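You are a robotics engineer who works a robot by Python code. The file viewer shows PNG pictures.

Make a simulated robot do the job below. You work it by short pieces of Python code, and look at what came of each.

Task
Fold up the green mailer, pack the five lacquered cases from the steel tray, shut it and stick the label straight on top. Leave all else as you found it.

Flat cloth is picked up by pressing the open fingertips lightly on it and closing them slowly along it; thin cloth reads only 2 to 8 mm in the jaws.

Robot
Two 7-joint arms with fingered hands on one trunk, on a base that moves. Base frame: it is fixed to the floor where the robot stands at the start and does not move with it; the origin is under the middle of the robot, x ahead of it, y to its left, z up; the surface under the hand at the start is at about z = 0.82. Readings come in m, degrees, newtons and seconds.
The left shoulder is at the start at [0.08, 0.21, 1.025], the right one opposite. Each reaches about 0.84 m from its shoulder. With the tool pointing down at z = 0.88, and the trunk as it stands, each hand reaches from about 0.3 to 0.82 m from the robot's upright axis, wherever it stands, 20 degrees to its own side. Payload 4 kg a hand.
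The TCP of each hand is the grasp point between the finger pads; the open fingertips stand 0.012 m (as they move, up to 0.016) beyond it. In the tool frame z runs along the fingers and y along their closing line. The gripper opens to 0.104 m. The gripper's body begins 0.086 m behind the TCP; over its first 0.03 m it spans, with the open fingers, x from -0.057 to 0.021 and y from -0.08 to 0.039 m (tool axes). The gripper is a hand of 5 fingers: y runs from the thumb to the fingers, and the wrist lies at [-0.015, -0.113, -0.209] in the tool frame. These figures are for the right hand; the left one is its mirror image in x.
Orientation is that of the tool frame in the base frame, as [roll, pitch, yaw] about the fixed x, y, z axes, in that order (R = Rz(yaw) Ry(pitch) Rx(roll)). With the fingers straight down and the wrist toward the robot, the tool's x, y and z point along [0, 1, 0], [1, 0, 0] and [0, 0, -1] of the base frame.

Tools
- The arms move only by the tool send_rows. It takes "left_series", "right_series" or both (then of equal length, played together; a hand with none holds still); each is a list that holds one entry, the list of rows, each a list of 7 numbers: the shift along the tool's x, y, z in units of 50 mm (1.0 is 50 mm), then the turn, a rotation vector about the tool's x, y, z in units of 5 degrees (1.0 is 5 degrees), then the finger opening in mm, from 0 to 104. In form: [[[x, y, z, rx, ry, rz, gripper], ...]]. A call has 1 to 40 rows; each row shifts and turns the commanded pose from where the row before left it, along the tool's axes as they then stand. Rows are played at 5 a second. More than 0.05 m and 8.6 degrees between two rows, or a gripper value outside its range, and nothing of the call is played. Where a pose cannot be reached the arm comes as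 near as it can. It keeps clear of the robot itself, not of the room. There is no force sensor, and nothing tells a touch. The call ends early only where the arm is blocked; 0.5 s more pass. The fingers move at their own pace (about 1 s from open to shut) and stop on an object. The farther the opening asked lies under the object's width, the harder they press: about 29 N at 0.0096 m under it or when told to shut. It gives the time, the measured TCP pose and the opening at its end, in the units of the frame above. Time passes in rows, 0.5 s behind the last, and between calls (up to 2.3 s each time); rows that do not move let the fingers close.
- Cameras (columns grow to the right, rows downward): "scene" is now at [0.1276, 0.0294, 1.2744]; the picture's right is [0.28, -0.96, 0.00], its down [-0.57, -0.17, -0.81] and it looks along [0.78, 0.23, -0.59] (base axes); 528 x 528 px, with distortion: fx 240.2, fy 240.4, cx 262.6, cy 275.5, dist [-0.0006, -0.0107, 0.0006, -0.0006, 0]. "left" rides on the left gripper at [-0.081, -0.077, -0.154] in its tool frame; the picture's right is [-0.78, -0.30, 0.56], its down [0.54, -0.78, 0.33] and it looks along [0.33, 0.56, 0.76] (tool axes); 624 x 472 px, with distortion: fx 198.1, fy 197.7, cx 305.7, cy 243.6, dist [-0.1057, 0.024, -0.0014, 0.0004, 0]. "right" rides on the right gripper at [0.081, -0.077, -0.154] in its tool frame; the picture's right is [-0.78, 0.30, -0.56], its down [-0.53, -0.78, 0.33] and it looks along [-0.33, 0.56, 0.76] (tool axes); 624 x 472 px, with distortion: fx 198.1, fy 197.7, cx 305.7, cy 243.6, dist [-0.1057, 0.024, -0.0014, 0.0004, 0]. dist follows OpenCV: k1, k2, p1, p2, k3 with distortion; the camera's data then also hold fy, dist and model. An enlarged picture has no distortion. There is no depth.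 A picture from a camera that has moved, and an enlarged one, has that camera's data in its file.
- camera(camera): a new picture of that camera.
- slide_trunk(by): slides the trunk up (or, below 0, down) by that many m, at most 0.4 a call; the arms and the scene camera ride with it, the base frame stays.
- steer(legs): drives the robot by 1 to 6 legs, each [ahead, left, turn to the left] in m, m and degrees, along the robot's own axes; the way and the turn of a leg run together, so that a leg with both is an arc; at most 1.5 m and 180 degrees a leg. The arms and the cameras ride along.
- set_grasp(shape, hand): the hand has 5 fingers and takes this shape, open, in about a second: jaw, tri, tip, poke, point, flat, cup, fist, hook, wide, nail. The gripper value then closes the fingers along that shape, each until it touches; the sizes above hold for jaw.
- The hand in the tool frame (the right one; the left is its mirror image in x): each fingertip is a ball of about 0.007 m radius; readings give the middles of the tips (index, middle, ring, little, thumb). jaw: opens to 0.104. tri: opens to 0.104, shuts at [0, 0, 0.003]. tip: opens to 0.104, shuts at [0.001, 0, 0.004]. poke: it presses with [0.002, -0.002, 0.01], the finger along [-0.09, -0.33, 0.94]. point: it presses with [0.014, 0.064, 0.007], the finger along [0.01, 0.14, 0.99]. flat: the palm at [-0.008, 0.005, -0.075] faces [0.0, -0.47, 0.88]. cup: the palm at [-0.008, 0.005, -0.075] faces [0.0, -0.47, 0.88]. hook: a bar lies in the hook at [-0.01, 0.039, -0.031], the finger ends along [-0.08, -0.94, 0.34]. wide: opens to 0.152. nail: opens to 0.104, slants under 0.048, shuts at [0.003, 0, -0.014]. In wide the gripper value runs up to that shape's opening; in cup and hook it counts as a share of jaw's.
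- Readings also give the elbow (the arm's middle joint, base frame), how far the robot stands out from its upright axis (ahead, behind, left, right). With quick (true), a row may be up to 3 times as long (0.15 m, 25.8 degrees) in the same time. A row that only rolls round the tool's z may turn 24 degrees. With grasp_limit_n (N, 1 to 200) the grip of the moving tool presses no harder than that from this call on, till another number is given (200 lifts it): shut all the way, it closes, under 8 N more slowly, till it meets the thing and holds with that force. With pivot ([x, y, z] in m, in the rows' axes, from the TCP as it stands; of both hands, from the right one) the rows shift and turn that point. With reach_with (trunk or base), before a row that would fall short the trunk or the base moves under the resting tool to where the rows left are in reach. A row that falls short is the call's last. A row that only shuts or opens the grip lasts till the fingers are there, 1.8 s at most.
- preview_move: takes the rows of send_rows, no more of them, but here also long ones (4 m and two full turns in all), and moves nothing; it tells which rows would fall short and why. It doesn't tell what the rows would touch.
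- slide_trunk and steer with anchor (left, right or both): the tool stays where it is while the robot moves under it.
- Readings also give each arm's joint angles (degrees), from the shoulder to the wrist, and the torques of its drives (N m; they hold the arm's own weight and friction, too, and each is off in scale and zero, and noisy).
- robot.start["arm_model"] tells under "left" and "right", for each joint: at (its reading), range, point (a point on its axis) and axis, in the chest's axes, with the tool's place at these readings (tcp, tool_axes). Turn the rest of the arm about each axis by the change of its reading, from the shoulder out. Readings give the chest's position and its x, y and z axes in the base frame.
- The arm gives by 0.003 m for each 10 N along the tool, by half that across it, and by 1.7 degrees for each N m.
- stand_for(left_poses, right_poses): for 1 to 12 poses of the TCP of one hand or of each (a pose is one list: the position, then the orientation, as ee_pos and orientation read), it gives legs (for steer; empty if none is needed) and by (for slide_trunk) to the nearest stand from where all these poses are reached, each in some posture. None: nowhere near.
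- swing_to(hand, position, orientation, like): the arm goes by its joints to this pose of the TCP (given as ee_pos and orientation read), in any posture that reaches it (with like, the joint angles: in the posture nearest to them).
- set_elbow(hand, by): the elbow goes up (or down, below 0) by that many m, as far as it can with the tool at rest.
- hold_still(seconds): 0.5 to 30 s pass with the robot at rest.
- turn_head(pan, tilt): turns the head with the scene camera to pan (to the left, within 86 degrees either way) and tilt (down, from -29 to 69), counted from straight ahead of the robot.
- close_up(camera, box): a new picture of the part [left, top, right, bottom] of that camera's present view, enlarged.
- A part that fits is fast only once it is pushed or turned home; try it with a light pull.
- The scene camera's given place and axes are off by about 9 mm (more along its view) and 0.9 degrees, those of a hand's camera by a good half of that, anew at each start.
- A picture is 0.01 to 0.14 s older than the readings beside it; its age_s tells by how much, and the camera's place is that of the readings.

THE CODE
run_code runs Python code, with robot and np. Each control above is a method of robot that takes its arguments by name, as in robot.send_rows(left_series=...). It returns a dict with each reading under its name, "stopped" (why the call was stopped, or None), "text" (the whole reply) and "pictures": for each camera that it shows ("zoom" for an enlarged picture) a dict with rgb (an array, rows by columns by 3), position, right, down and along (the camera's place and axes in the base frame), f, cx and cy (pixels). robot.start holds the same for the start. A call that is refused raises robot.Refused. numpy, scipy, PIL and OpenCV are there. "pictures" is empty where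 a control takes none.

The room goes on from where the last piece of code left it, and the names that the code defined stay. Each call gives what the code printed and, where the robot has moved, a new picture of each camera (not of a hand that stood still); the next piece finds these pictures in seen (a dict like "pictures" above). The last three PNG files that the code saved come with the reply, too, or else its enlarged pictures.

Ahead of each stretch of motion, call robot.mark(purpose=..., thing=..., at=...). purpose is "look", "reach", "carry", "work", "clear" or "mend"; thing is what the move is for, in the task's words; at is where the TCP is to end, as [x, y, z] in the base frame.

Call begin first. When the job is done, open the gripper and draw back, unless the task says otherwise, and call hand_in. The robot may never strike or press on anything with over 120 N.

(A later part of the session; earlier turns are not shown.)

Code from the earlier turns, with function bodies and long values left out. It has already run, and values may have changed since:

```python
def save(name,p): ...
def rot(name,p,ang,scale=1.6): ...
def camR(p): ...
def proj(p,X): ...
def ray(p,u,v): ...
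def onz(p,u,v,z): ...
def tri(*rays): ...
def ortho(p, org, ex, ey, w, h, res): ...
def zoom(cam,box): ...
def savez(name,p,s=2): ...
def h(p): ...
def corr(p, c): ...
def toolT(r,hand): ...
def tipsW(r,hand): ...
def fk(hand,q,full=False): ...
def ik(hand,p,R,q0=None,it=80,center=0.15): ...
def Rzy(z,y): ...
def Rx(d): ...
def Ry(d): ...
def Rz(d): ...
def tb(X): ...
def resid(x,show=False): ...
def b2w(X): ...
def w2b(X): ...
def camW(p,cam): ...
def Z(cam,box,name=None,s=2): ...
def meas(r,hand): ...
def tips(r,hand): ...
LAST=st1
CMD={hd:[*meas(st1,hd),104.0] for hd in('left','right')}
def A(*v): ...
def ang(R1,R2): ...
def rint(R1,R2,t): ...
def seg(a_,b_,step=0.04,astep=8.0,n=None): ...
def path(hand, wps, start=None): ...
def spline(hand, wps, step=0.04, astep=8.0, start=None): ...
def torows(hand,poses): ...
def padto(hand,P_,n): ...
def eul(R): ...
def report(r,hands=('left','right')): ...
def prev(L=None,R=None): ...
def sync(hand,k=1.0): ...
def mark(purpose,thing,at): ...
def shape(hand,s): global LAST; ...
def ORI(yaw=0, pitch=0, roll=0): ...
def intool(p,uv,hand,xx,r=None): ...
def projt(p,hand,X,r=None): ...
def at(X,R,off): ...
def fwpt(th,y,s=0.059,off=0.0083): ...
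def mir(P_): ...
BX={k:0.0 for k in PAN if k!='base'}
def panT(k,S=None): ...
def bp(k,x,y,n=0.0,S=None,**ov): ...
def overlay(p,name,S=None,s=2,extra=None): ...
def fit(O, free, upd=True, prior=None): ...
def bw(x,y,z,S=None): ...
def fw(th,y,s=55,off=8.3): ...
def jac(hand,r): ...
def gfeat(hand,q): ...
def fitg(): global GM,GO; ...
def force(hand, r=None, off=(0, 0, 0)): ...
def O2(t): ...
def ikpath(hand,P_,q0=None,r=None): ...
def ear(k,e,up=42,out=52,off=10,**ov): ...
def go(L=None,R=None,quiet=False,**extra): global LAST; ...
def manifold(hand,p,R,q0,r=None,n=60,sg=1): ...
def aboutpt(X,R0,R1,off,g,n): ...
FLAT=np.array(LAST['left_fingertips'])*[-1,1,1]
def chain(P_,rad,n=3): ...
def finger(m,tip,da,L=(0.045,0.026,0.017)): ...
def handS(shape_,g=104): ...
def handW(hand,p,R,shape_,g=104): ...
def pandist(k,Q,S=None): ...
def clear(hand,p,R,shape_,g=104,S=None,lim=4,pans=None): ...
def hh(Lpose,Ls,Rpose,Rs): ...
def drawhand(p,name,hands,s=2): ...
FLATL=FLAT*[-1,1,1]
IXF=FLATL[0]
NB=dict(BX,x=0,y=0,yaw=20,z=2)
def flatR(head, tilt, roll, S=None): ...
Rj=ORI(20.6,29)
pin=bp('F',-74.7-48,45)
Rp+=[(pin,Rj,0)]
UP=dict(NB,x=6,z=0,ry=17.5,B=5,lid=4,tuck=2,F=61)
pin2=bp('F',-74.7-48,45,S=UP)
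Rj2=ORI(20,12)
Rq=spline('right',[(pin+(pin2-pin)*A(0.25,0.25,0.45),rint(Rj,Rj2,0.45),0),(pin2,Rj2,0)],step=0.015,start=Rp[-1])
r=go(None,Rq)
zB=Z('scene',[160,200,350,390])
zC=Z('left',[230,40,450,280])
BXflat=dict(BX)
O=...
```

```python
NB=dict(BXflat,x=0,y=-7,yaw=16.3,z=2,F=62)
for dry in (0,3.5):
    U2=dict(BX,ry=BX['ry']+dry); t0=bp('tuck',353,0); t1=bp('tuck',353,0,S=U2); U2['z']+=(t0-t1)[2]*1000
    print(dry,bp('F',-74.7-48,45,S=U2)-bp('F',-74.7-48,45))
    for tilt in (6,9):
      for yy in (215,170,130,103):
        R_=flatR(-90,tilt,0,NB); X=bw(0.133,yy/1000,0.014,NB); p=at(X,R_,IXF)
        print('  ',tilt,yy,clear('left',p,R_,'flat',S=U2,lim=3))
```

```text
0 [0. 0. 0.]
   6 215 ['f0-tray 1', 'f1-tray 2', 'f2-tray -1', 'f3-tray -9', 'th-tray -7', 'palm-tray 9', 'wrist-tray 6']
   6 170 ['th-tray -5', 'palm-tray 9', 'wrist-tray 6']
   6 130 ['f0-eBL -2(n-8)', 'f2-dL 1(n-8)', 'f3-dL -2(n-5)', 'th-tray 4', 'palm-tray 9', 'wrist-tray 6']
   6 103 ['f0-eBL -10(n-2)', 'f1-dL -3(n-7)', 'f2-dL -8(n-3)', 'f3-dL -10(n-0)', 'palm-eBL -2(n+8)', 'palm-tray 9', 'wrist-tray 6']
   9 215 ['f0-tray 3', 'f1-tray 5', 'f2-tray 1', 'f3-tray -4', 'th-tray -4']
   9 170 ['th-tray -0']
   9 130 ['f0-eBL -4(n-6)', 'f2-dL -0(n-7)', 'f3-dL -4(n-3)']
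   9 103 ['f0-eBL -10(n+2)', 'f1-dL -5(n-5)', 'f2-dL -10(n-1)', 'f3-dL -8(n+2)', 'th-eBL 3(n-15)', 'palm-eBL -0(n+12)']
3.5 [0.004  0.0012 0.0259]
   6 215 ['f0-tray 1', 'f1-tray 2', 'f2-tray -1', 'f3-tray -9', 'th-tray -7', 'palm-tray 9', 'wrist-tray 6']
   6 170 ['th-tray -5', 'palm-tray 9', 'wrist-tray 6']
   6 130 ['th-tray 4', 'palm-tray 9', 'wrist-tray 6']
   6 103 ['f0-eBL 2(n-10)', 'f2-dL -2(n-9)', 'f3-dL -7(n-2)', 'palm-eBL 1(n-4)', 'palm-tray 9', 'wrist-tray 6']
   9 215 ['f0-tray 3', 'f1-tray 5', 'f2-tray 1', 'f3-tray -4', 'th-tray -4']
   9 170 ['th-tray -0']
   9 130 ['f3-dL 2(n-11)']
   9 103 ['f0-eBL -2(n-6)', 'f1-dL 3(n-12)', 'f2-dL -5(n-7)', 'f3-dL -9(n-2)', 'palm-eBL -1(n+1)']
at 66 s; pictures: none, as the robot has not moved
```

```python
R_=flatR(-91,9,0,NB)
Lp=spline('left',[(at(bw(0.134,0.222,0.040,NB),R_,IXF),R_,104),(at(bw(0.134,0.175,0.026,NB),R_,IXF),R_,104),(at(bw(0.134,0.135,0.015,NB),R_,IXF),R_,104),(at(bw(0.134,0.103,0.013,NB),R_,IXF),R_,104)],step=0.018)
for p,R__,g in Lp[3:]: print((p+R__@IXF).round(3),clear('left',p,R__,'flat',S=U2,lim=2))
Rp=path('right',[(CMD['right'][0]+A(0.003,0.001,0.027),ORI(20,8.5),0,0.007)])
prev(Lp,Rp)
mark('reach','green mailer back wall',Lp[-1][0])
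r=go(Lp,Rp); print(tips(r,'left'))
zB=Z('scene',[160,200,350,390]); overlay(zB,'a.png',U2)
zC=Z('left',[150,20,450,320]); overlay(zC,'b.png',U2)
```

```text
[0.062 0.249 0.049] []
[0.066 0.244 0.041] []
[0.071 0.233 0.034] []
[0.075 0.214 0.03 ] []
[0.08  0.196 0.025] []
[0.085 0.18  0.02 ] ['th-tray 9']
[0.09  0.163 0.015] ['th-tray 9']
[0.095 0.147 0.014] ['f2-dL 1(n-11)', 'f3-dL -4(n-6)']
[0.1   0.129 0.013] ['f0-eBL 0(n-7)', 'f2-dL -4(n-7)', 'f3-dL -9(n+1)', 'palm-eBL 1(n+0)']
every row is in reach
left fingertips at the last pose, as now bent (base frame): [[0.933, 0.344, 0.837], [0.954, 0.329, 0.839], [0.977, 0.337, 0.841], [1.002, 0.359, 0.846], [0.909, 0.39, 0.849]]
right fingertips at the last pose, as now bent (base frame): [[0.729, 0.308, 0.983], [0.728, 0.29, 0.983], [0.726, 0.274, 0.987], [0.722, 0.259, 1.0], [0.716, 0.304, 0.982]]
left p [ 0.0883  0.2117 -0.0352] err mm [-1.   2.6 -0.5] rot [-0.1  0.2 -0. ] gap 0.0001 q [ 42.  43. -60.  43.  98. -71. -98.] tq [0.58, 11.69, 2.13, 3.58, 1.03, -0.38, -0.06]
right p [-0.083   0.0137  0.1661] err mm [-0.7 -2.   1.4] rot [-0.1 -0.1  0.3] gap 0.0 q [-84.  11.  47. 129. -18. -91.   6.] tq [0.08, 5.61, 1.29, 4.87, -0.21, 0.85, -0.06]
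[[0.0986 0.1302 0.0149]
 [0.1235 0.1242 0.0168]
 [0.1429 0.1398 0.0189]
 [0.1572 0.1683 0.0236]
 [0.0599 0.165  0.0282]]
at 69 s; pictures: scene, right, left, a.png, b.png
```

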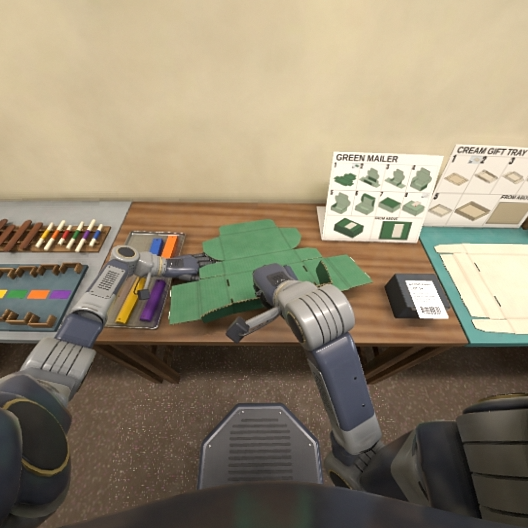

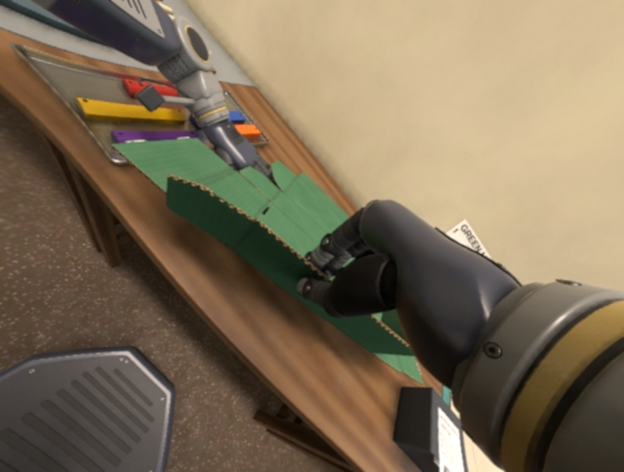

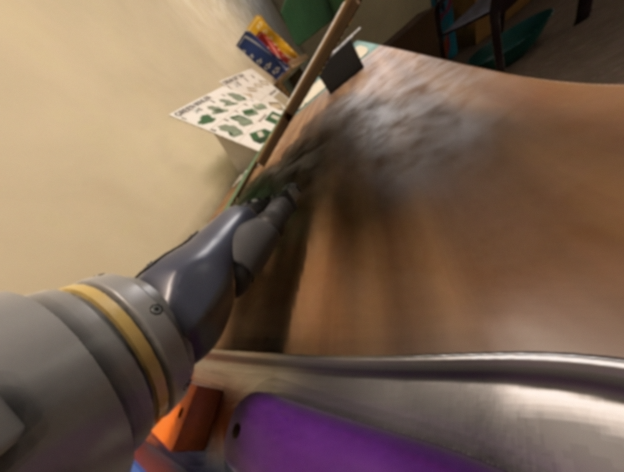

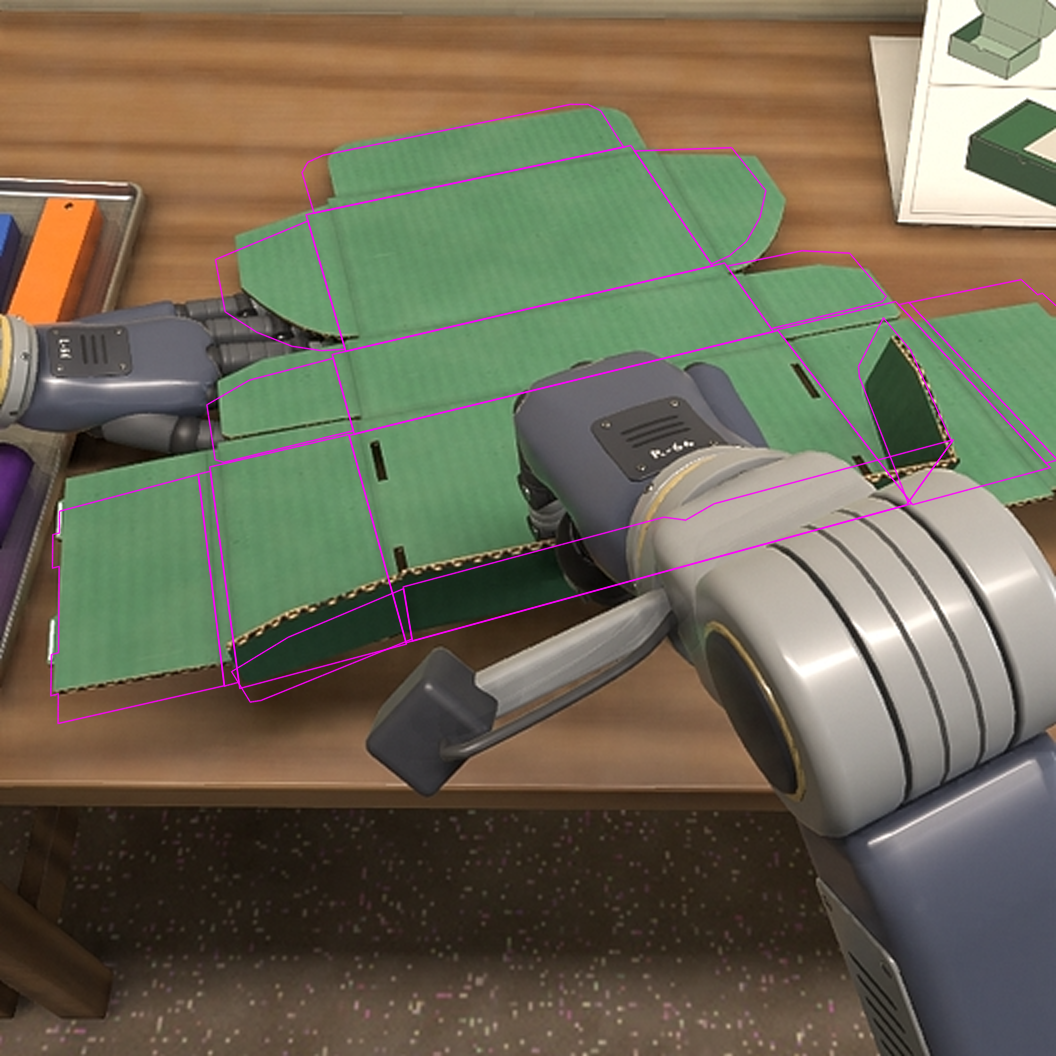

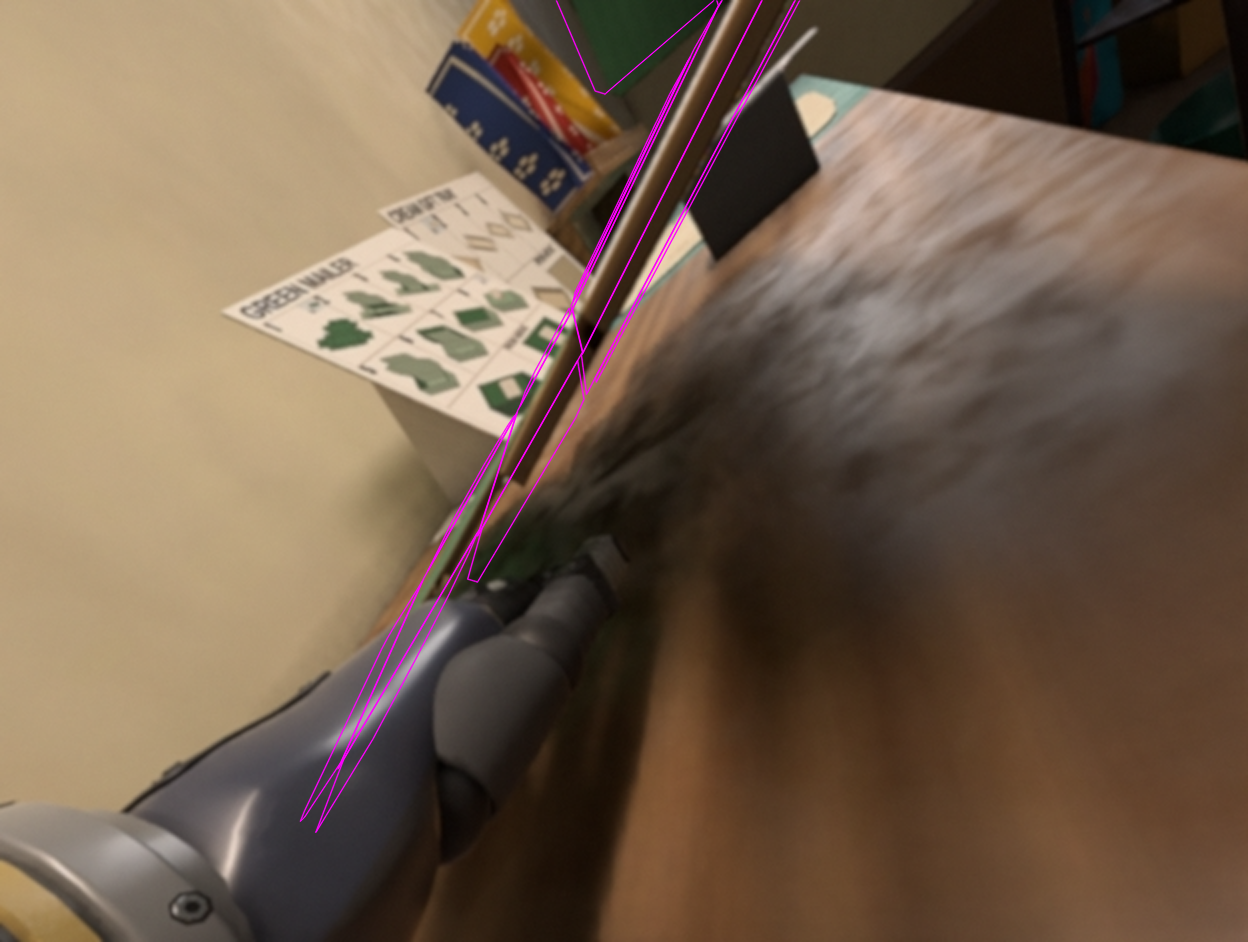

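```python
Rf,tf=panT('F'); pf=Rf.T@(A(-0.0863,0.0133,0.1394)-tf)*1000; print(pf)
NB=dict(BXflat,x=0,y=-9,yaw=16,z=2,F=60)
pdn=bp('F',pf[0],pf[1],0,S=NB)+A(0,0,0.001); Rdn=ORI(19,31)
Rp=spline('right',[(pdn+A(0.0,0,0.05),ORI(19.5,22),0),(pdn+A(0,0,0.008),Rdn,0)],step=0.022)+[(pdn,Rdn,0)]
mark('carry','green mailer',pdn)
r=go(None,Rp); print(force('right'))
zB=Z('scene',[160,200,350,390],'a.png')
zC=Z('right',[60,60,440,400],'b.png')
```

```text
[-122.2061   43.9361    0.527 ]
right p [-0.1058  0.0057  0.0475] err mm [ 1.  -0.4  3.4] rot [-0.2 -0.1  0.3] gap 0.0 q [-85. -32.  16. 115. -58. -52.  79.] tq [1.09, 0.15, 3.07, 6.14, -0.96, 0.01, -0.03]
[ 0.3 -0.2 -1.3]
at 71 s; pictures: scene, right, a.png, b.png
```

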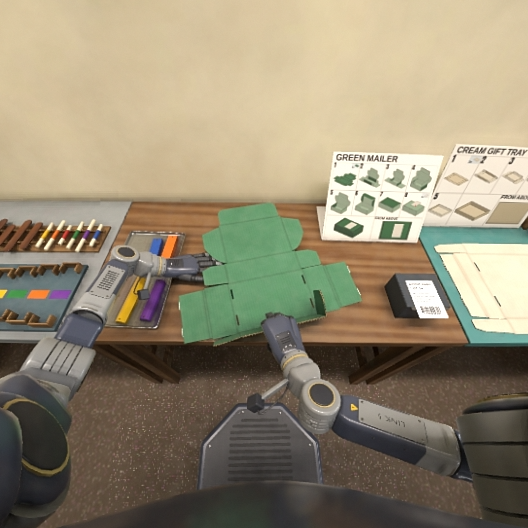

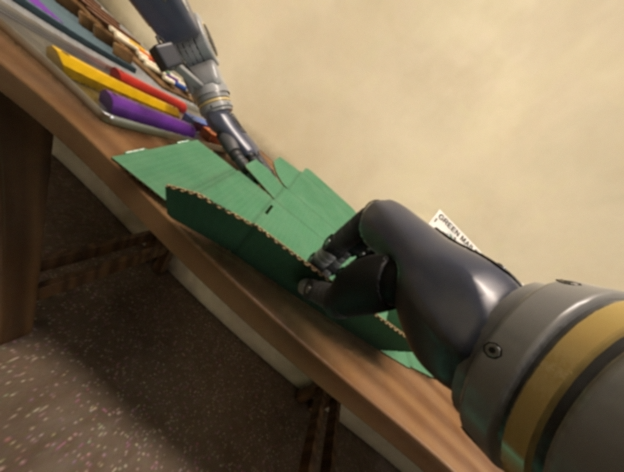

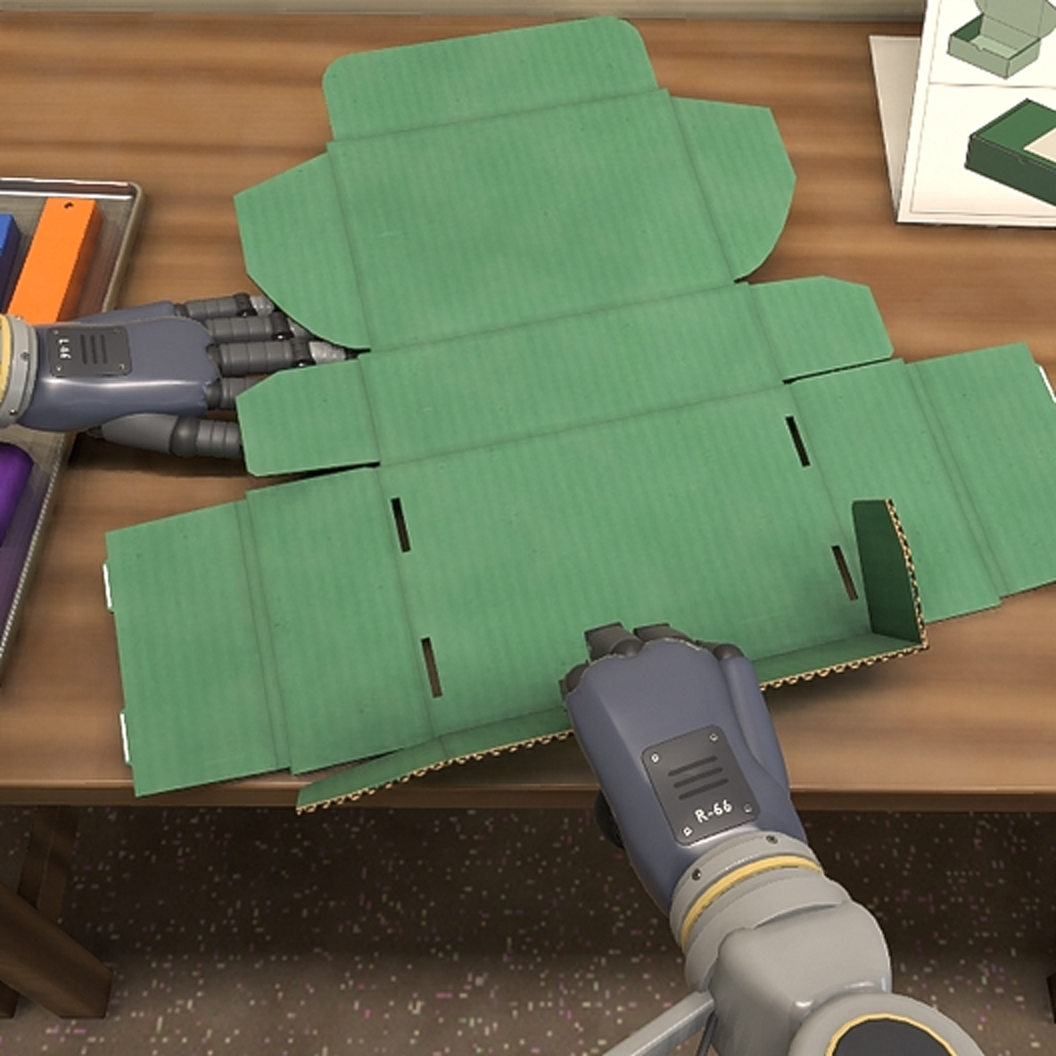

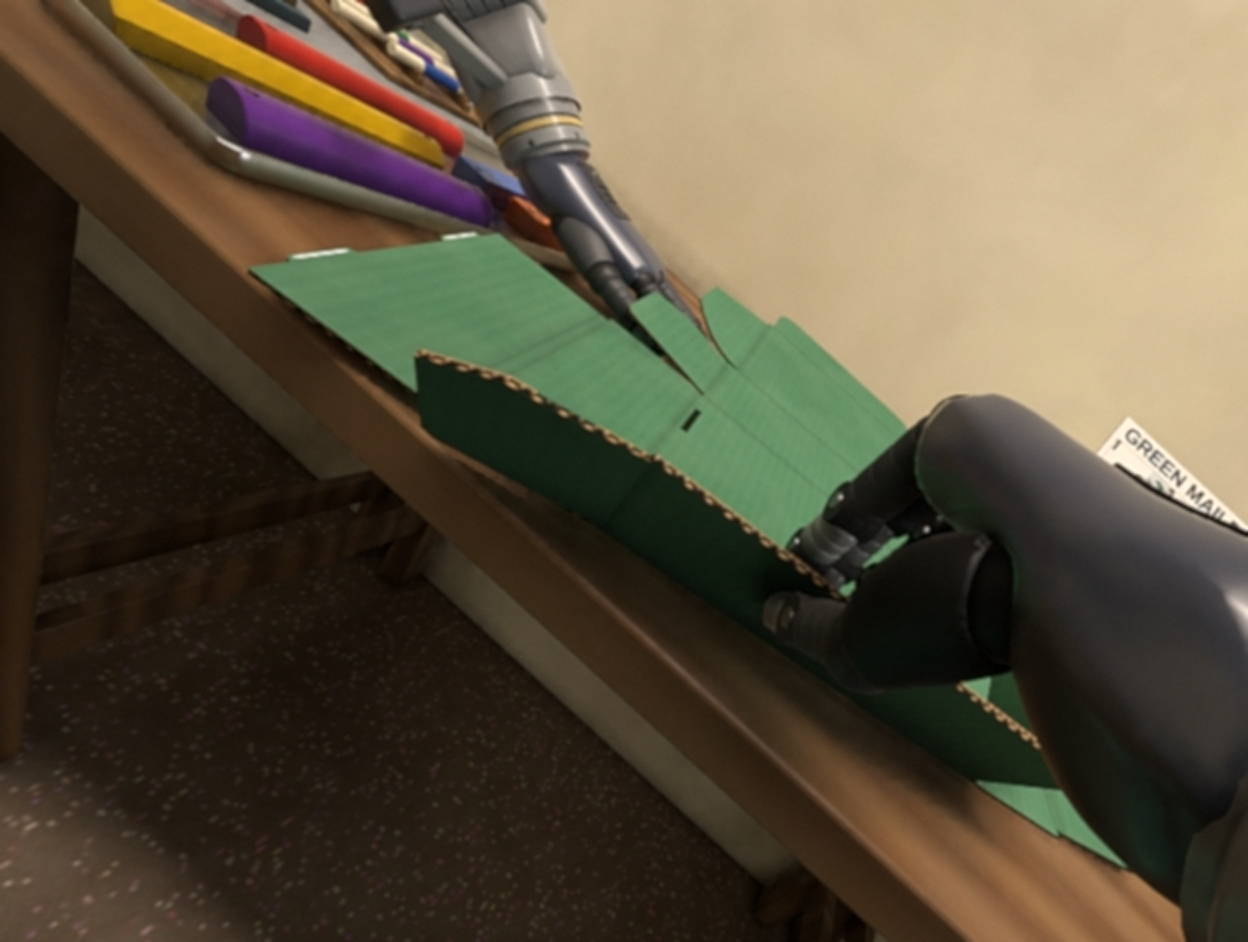

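```python
BX.update(NB); BX.update(ry=-8,B=0,lid=0,tuck=0)
O=[(zB,(401,524),'base',(39.5,112,1)),(zB,(797,441),'base',(39.5,-112,1)),(zB,(432,667),'base',(-39.5,112,1)),(zB,(845,572),'base',(-39.5,-112,1)),(zB,(136,796),'iL',(-68.4,261,1)),(zB,(104,534),'iL',(68.4,261,1)),(zB,(233,197),'dL',(261.5,167,1)),(zB,(769,107),'dR',(261.5,-167,1)),(zB,(925,647),'F',(-143,-115)),(zB,(889,500),'eFR',(-125.4,-185)),(zB,(1026,343),'iR',(68.4,-261,1)),(zB,(236,396),'eBL',(126.5,185,1)),(zB,(368,350),'lid',(145,107.5,1)),(zB,(326,143),'lid',(289.5,107.5,1)),(zB,(298,812),'eFL',(-125.4,185)),
(zC,(691,421),'base',(39.5,112,1)),(zC,(251,269),'iL',(-68.4,261,1)),(zC,(499,234),'iL',(68.4,261,1)),(zC,(657,292),'eBL',(126.5,185,1)),(zC,(418,353),'eFL',(-125.4,185)),(zC,(717,287),'dL',(261.5,167,1)),(zC,(655,457),'F',(-143,115))]
fit(O,['x','y','z','yaw','rx','ry','F','B','lid','sL','sR','eFL','eFR','eBL','dL'])
Rb,tb_=panT('B'); print(((tips(LAST,'left')-tb_)@Rb*1000).round())
print(bp('base',-74.7,115),bp('base',-74.7,-115),bp('base',74.7,115))
```

```text
{'x': 2.1, 'y': -14.7, 'z': 15.8, 'yaw': 13.6, 'rx': 0.9, 'ry': -9.1, 'F': 68.5, 'B': 1.5, 'lid': -1.1, 'sL': 0.5, 'sR': 1.9, 'eFL': -7.1, 'eFR': 86.8, 'eBL': 10.9, 'dL': 1.1} res mm [0.5 0.9 0.6 0.4 0.7 0.8 0.9 0.8 1.5 0.2 0.6 0.9 1.7 0.5 0.4 0.4 0.6 0.8 0.4 0.8 0.6 0.5]
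[[125. 117. -21.]
 [148. 106. -26.]
 [171. 117. -28.]
 [192. 141. -28.]
 [ 99. 161.  -6.]]
[-0.0969  0.0797  0.0057] [-0.0423 -0.1437  0.0022] [0.0465 0.1144 0.0294]
at 71 s; pictures: none, as the robot has not moved
```

```python
NB=dict(BX,x=3,y=-15,yaw=13.6,z=2,rx=0,ry=0,B=15,lid=0,eBL=25,sL=0,sR=0)
Rh=ORI(13.6+85,1,-14); ph=bw(-0.017,0.040,0.0,NB)
c=CMD['right']
Rp=[(c[0],c[1],22),(c[0]-c[1][:,2]*0.012,c[1],36)]
Rp+=spline('right',[(c[0]+A(0.0,0.002,0.052),ORI(27,20),50),(ph+A(-0.015,0,0.088),ORI(68,6,-8),75),(ph+A(-0.004,0,0.055),ORI(92,2,-13),90),(ph+A(0,0,0.028),Rh,90)],step=0.025,start=Rp[-1])
Rp+=path('right',[(ph+A(0,0,0.012),Rh,90,0.008),(ph+A(0,0,0.001),Rh,90,0.004)],start=Rp[-1])
for p,R__,g in Rp: 
    cl=clear('right',p,R__,'jaw',g,lim=3)
    if cl: print(p.round(3),cl[:4])
prev(None,Rp)
```

```text
[-0.023  0.02   0.028] ['f0-base 1(n+10)', 'f1-base 2(n+10)']
[-0.023  0.02   0.02 ] ['f0-base -6(n+2)', 'f1-base -6(n+2)', 'f2-base -0(n+8)', 'th-base -4(n+5)']
[-0.023  0.02   0.012] ['f0-base -8(n-0)', 'f0-table 1', 'f1-base -8(n+0)', 'f2-base -8(n+0)']
[-0.023  0.02   0.008] ['f0-base -7(n+1)', 'f0-table -2', 'f1-base -7(n+2)', 'f1-table 1']
[-0.023  0.02   0.005] ['f0-base -7(n-2)', 'f0-table -6', 'f1-base -7(n-1)', 'f1-table -3']
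[-0.023  0.02   0.001] ['f0-base -9(n-0)', 'f0-table -10', 'f1-base -9(n+0)', 'f1-table -6']
every row is in reach
right fingertips at the last pose, as now bent (base frame): [[0.779, 0.291, 0.818], [0.793, 0.286, 0.822], [0.807, 0.282, 0.829], [0.818, 0.278, 0.846], [0.781, 0.277, 0.82]]
at 71 s; pictures: scene
```

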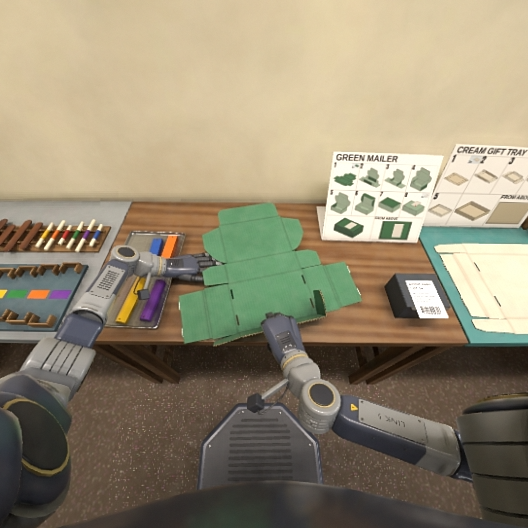

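```python
mark('reach','green mailer base',ph)
r=go(None,Rp,grasp_limit_n=200); print(force('right'),tips(r,'right'))
zB=Z('scene',[160,190,350,380]); overlay(zB,'a.png',NB)
zC=Z('left',[150,20,450,320]); overlay(zC,'b.png',NB)
```

```text
right p [-0.0216  0.0215  0.0138] err mm [ 1.3  1.6 12.8] rot [ 1.6 -0.7  0.1] gap 0.0865 q [ -58.   22.   59.   89.   22.  -93. -101.] tq [0.03, 2.16, 1.53, -0.58, -2.55, 0.18, -0.16]
[  3.1   0.7 -23.3] [[-0.0333  0.0704  0.0105]
 [-0.0179  0.0712  0.0159]
 [-0.003   0.0779  0.0232]
 [ 0.0074  0.0772  0.0439]
 [-0.0136 -0.0249  0.008 ]]
at 76 s; pictures: scene, right, a.png, b.png
```

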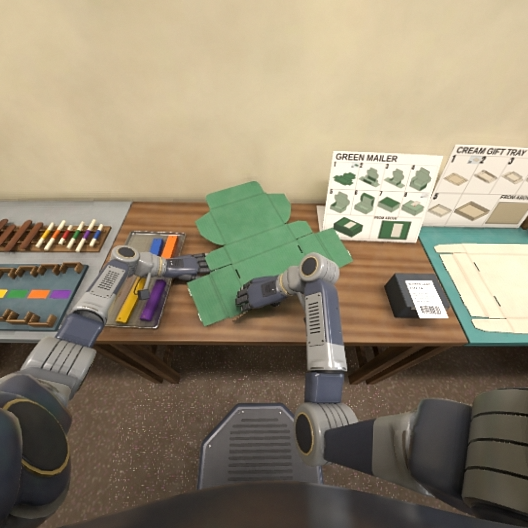

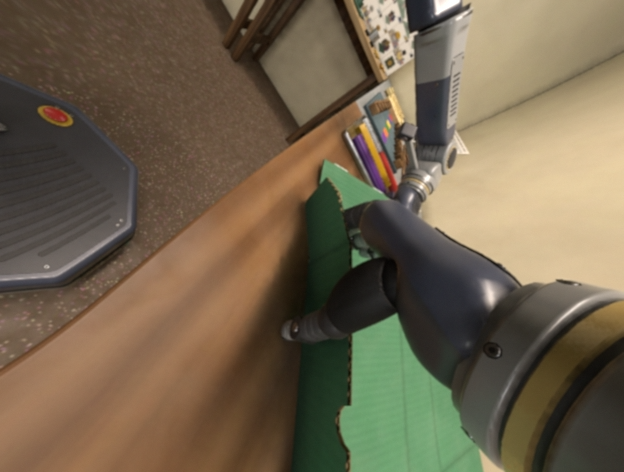

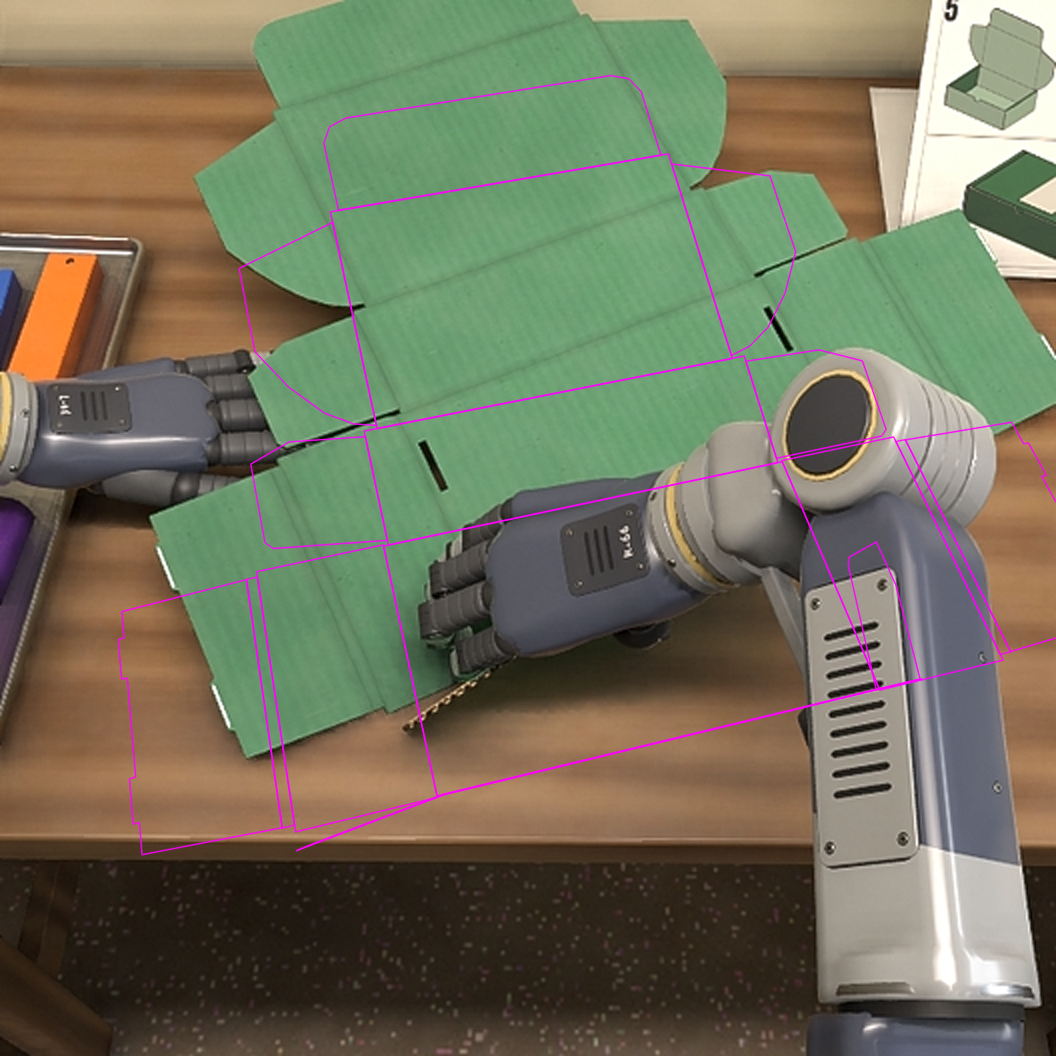

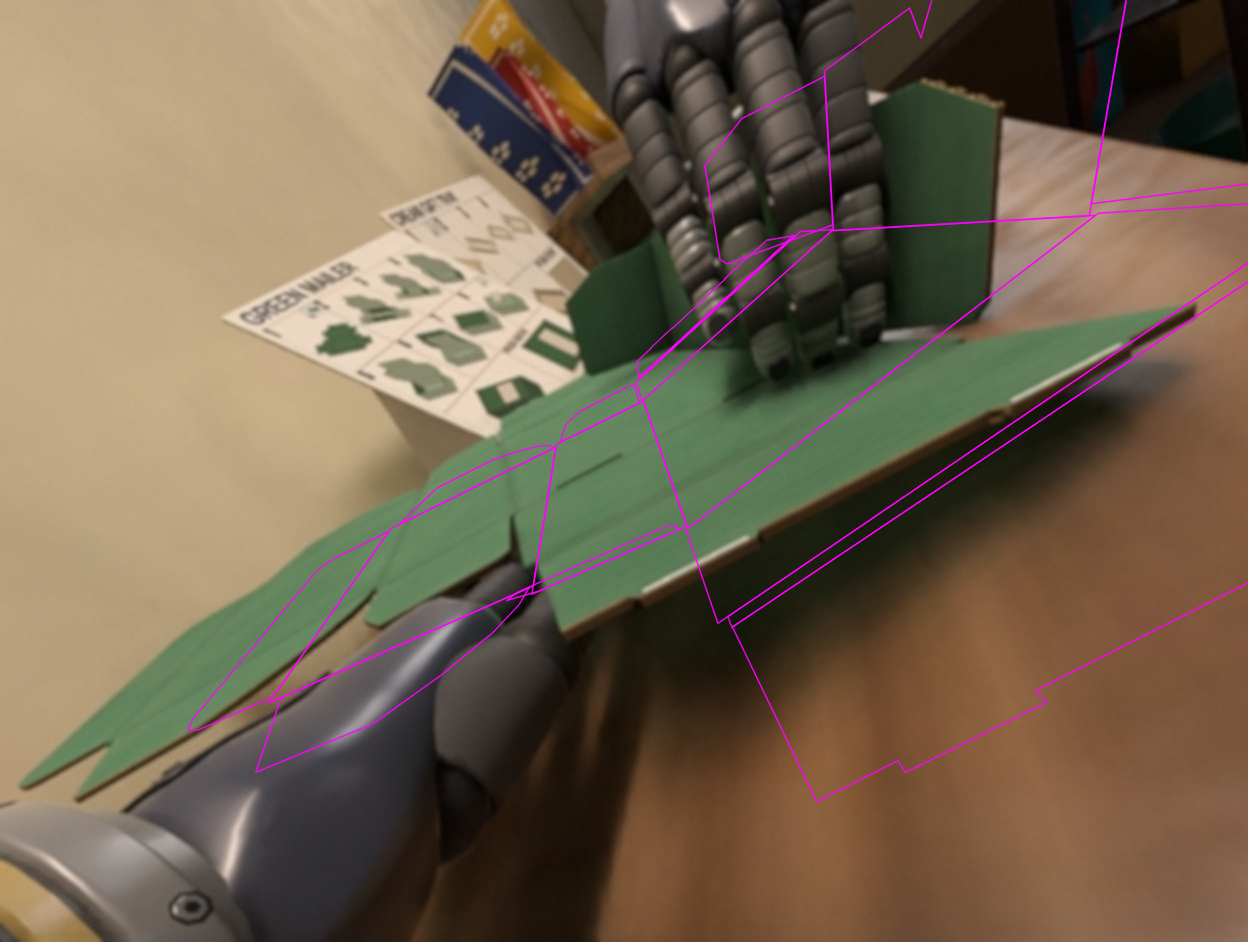

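```python
BX.update(x=65,y=-25,yaw=25,z=25,ry=-14,rx=0)
O=[(zB,(433,466),'base',(39.5,112,1)),(zB,(778,329),'base',(39.5,-112,1)),(zB,(246,757),'iL',(-68.4,261,1)),(zB,(150,514),'iL',(68.4,261,1)),(zB,(195,181),'dL',(261.5,167,1)),(zB,(686,19),'dR',(261.5,-167,1)),(zB,(962,211),'iR',(68.4,-261,1)),(zB,(248,374),'eBL',(126.5,185,1)),(zB,(364,305),'lid',(145,107.5,1)),(zB,(274,111),'lid',(289.5,107.5,1)),(zB,(404,729),'eFL',(-125.4,185)),(zB,(813,174),'eBR',(126.5,-185,1)),
(zC,(590,471),'base',(39.5,112,1)),(zC,(1194,305),'iL',(-68.4,261,1)),(zC,(564,630),'iL',(68.4,261,1)),(zC,(380,621),'eBL',(126.5,185,1)),(zC,(1001,104),'eFL',(-125.4,185)),(zC,(77,796),'dL',(261.5,167,1)),(zC,(567,299),'eFR',(-125.4,-185))]
fit(O,['x','y','z','yaw','rx','ry','F','B','lid','sL','sR','eFL','eFR','eBL','dL'])
Rb,tb_=panT('base'); print(((tips(LAST,'left')-tb_)@Rb*1000).round()); print(((tips(LAST,'right')-tb_)@Rb*1000).round())
for k,x,y in [('base',-74.7,115),('base',-74.7,-115),('base',74.7,115),('iR',68,-261),('iR',-68,-261),('tuck',353,-86),('dR',261,-167),('iL',-68,261)]: print(k,x,y,bp(k,x,y).round(3))
overlay(zB,'a.png'); zD=Z('scene',[300,140,460,300],'b.png')
```

```text
{'x': 92.7, 'y': -29.5, 'z': 23.0, 'yaw': 25.7, 'rx': -0.1, 'ry': -15.8, 'F': 82.0, 'B': 0.1, 'lid': -3.1, 'sL': 2.8, 'sR': 0.7, 'eFL': -8.9, 'eFR': 93.4, 'eBL': 3.5, 'dL': -1.1} res mm [0.8 1.7 1.6 2.4 1.8 2.8 0.3 0.9 1.4 0.6 3.2 1.1 0.7 1.  0.5 2.5 0.7 3.7 0.2]
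[[ 70. 139. -22.]
 [ 88. 125. -30.]
 [113. 130. -36.]
 [138. 150. -38.]
 [ 53. 188. -10.]]
[[-71. 145.   7.]
 [-56. 139.   9.]
 [-38. 138.  11.]
 [-24. 133.  29.]
 [-94.  50.  11.]]
base -74.7 115 [-0.022  0.043  0.003]
base -74.7 -115 [ 0.078 -0.164  0.003]
base 74.7 115 [0.108 0.105 0.043]
iR 68 -261 [ 0.264 -0.237  0.043]
iR -68 -261 [ 0.146 -0.293  0.006]
tuck 353 -86 [0.438 0.041 0.109]
dR 261 -167 [ 0.393 -0.071  0.088]
iL -68 261 [-0.081  0.176  0.011]
at 76 s; pictures: a.png, b.png
```

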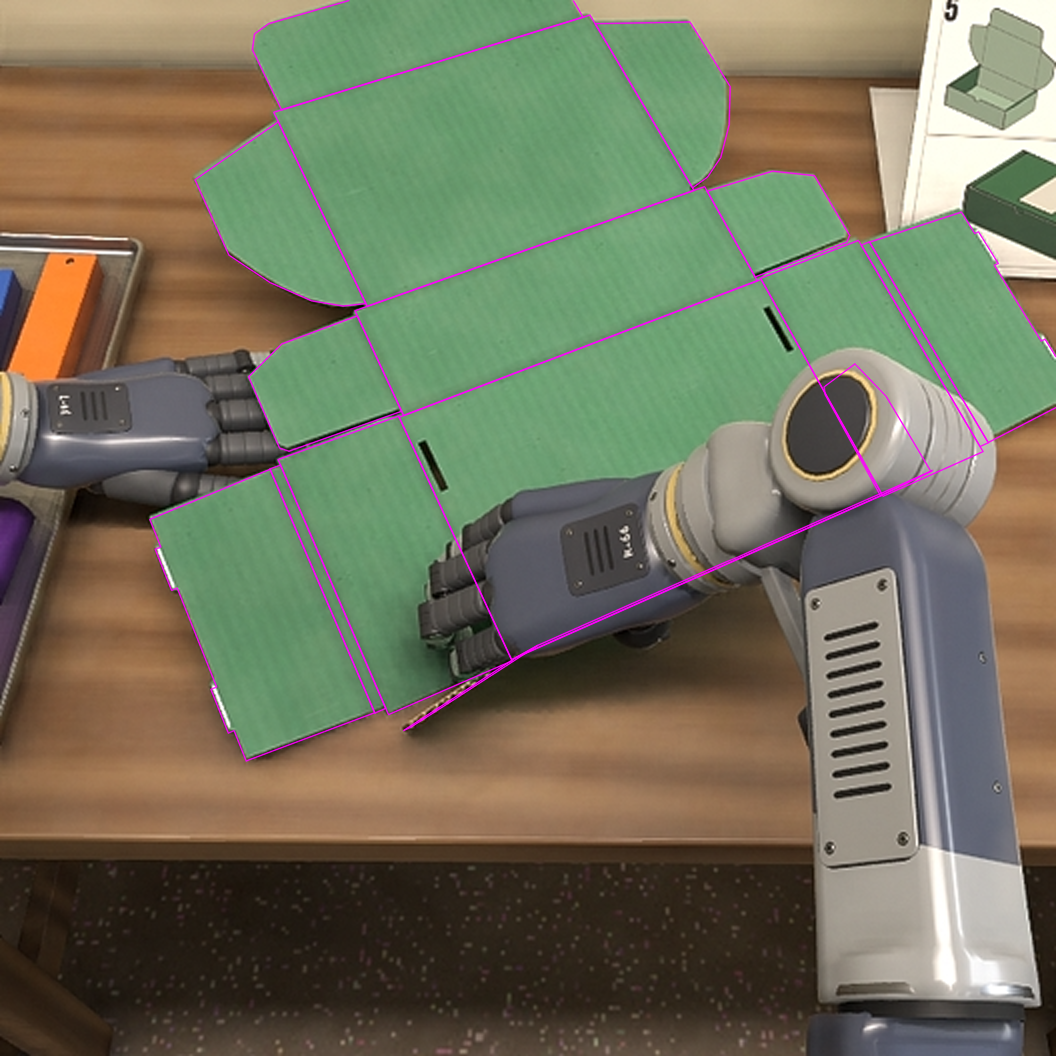

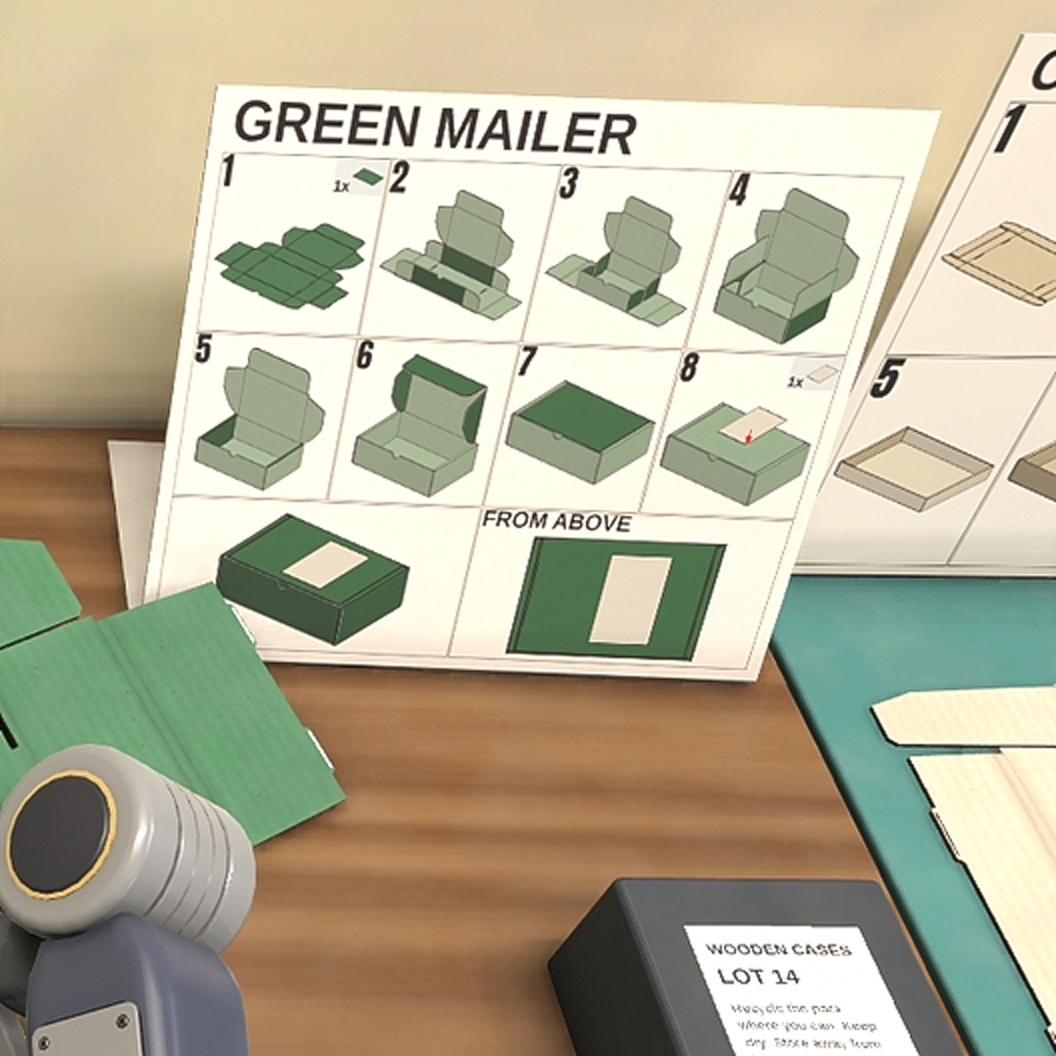

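```python
Rj=ORI(26,20); pin=bp('F',-74.7-50,55)
c=CMD['right']
Rp=[(c[0]+A(0,0,0.012),c[1],92)]
Rp+=spline('right',[(c[0]+A(0.002,-0.008,0.034),ORI(80,3,-9),100),(pin+A(0,0.0,0.028),ORI(48,12,-3),104),(pin-Rj[:,2]*0.035,Rj,90)],step=0.02,start=Rp[-1])
for p,R__,g in Rp: 
    cl=clear('right',p,R__,'jaw',g,lim=1)
    if cl: print(p.round(3),cl[:4])
prev(None,Rp)
mark('mend','green mailer',pin)
r=go(None,Rp)
zB=Z('scene',[160,170,370,380],'a.png')
zC=Z('left',[150,20,450,320],'b.png')
zD=Z('right',[60,60,440,400],'c.png')
```

```text
[-0.023  0.02   0.013] ['f0-eFL -1(n+7)', 'f0-sL -3(n+5)', 'f1-sL -4(n+4)', 'f2-sL -0(n+8)']
[-0.022  0.018  0.022] ['th-F -6(n-7)']
[-0.021  0.014  0.03 ] ['th-F -1(n-11)']
every row is in reach
right fingertips at the last pose, as now bent (base frame): [[0.81, 0.254, 0.916], [0.811, 0.236, 0.917], [0.815, 0.22, 0.921], [0.81, 0.205, 0.937], [0.719, 0.24, 0.883]]
right p [-0.0243 -0.0249  0.0833] err mm [0.5 0.2 2. ] rot [ 0.2 -0.2 -0. ] gap 0.0923 q [-81. -18.  50. 117.   3. -48.  13.] tq [0.29, 2.44, 3.59, 6.27, -0.21, 0.95, -0.09]
at 79 s; pictures: scene, right, a.png, b.png, c.png
```

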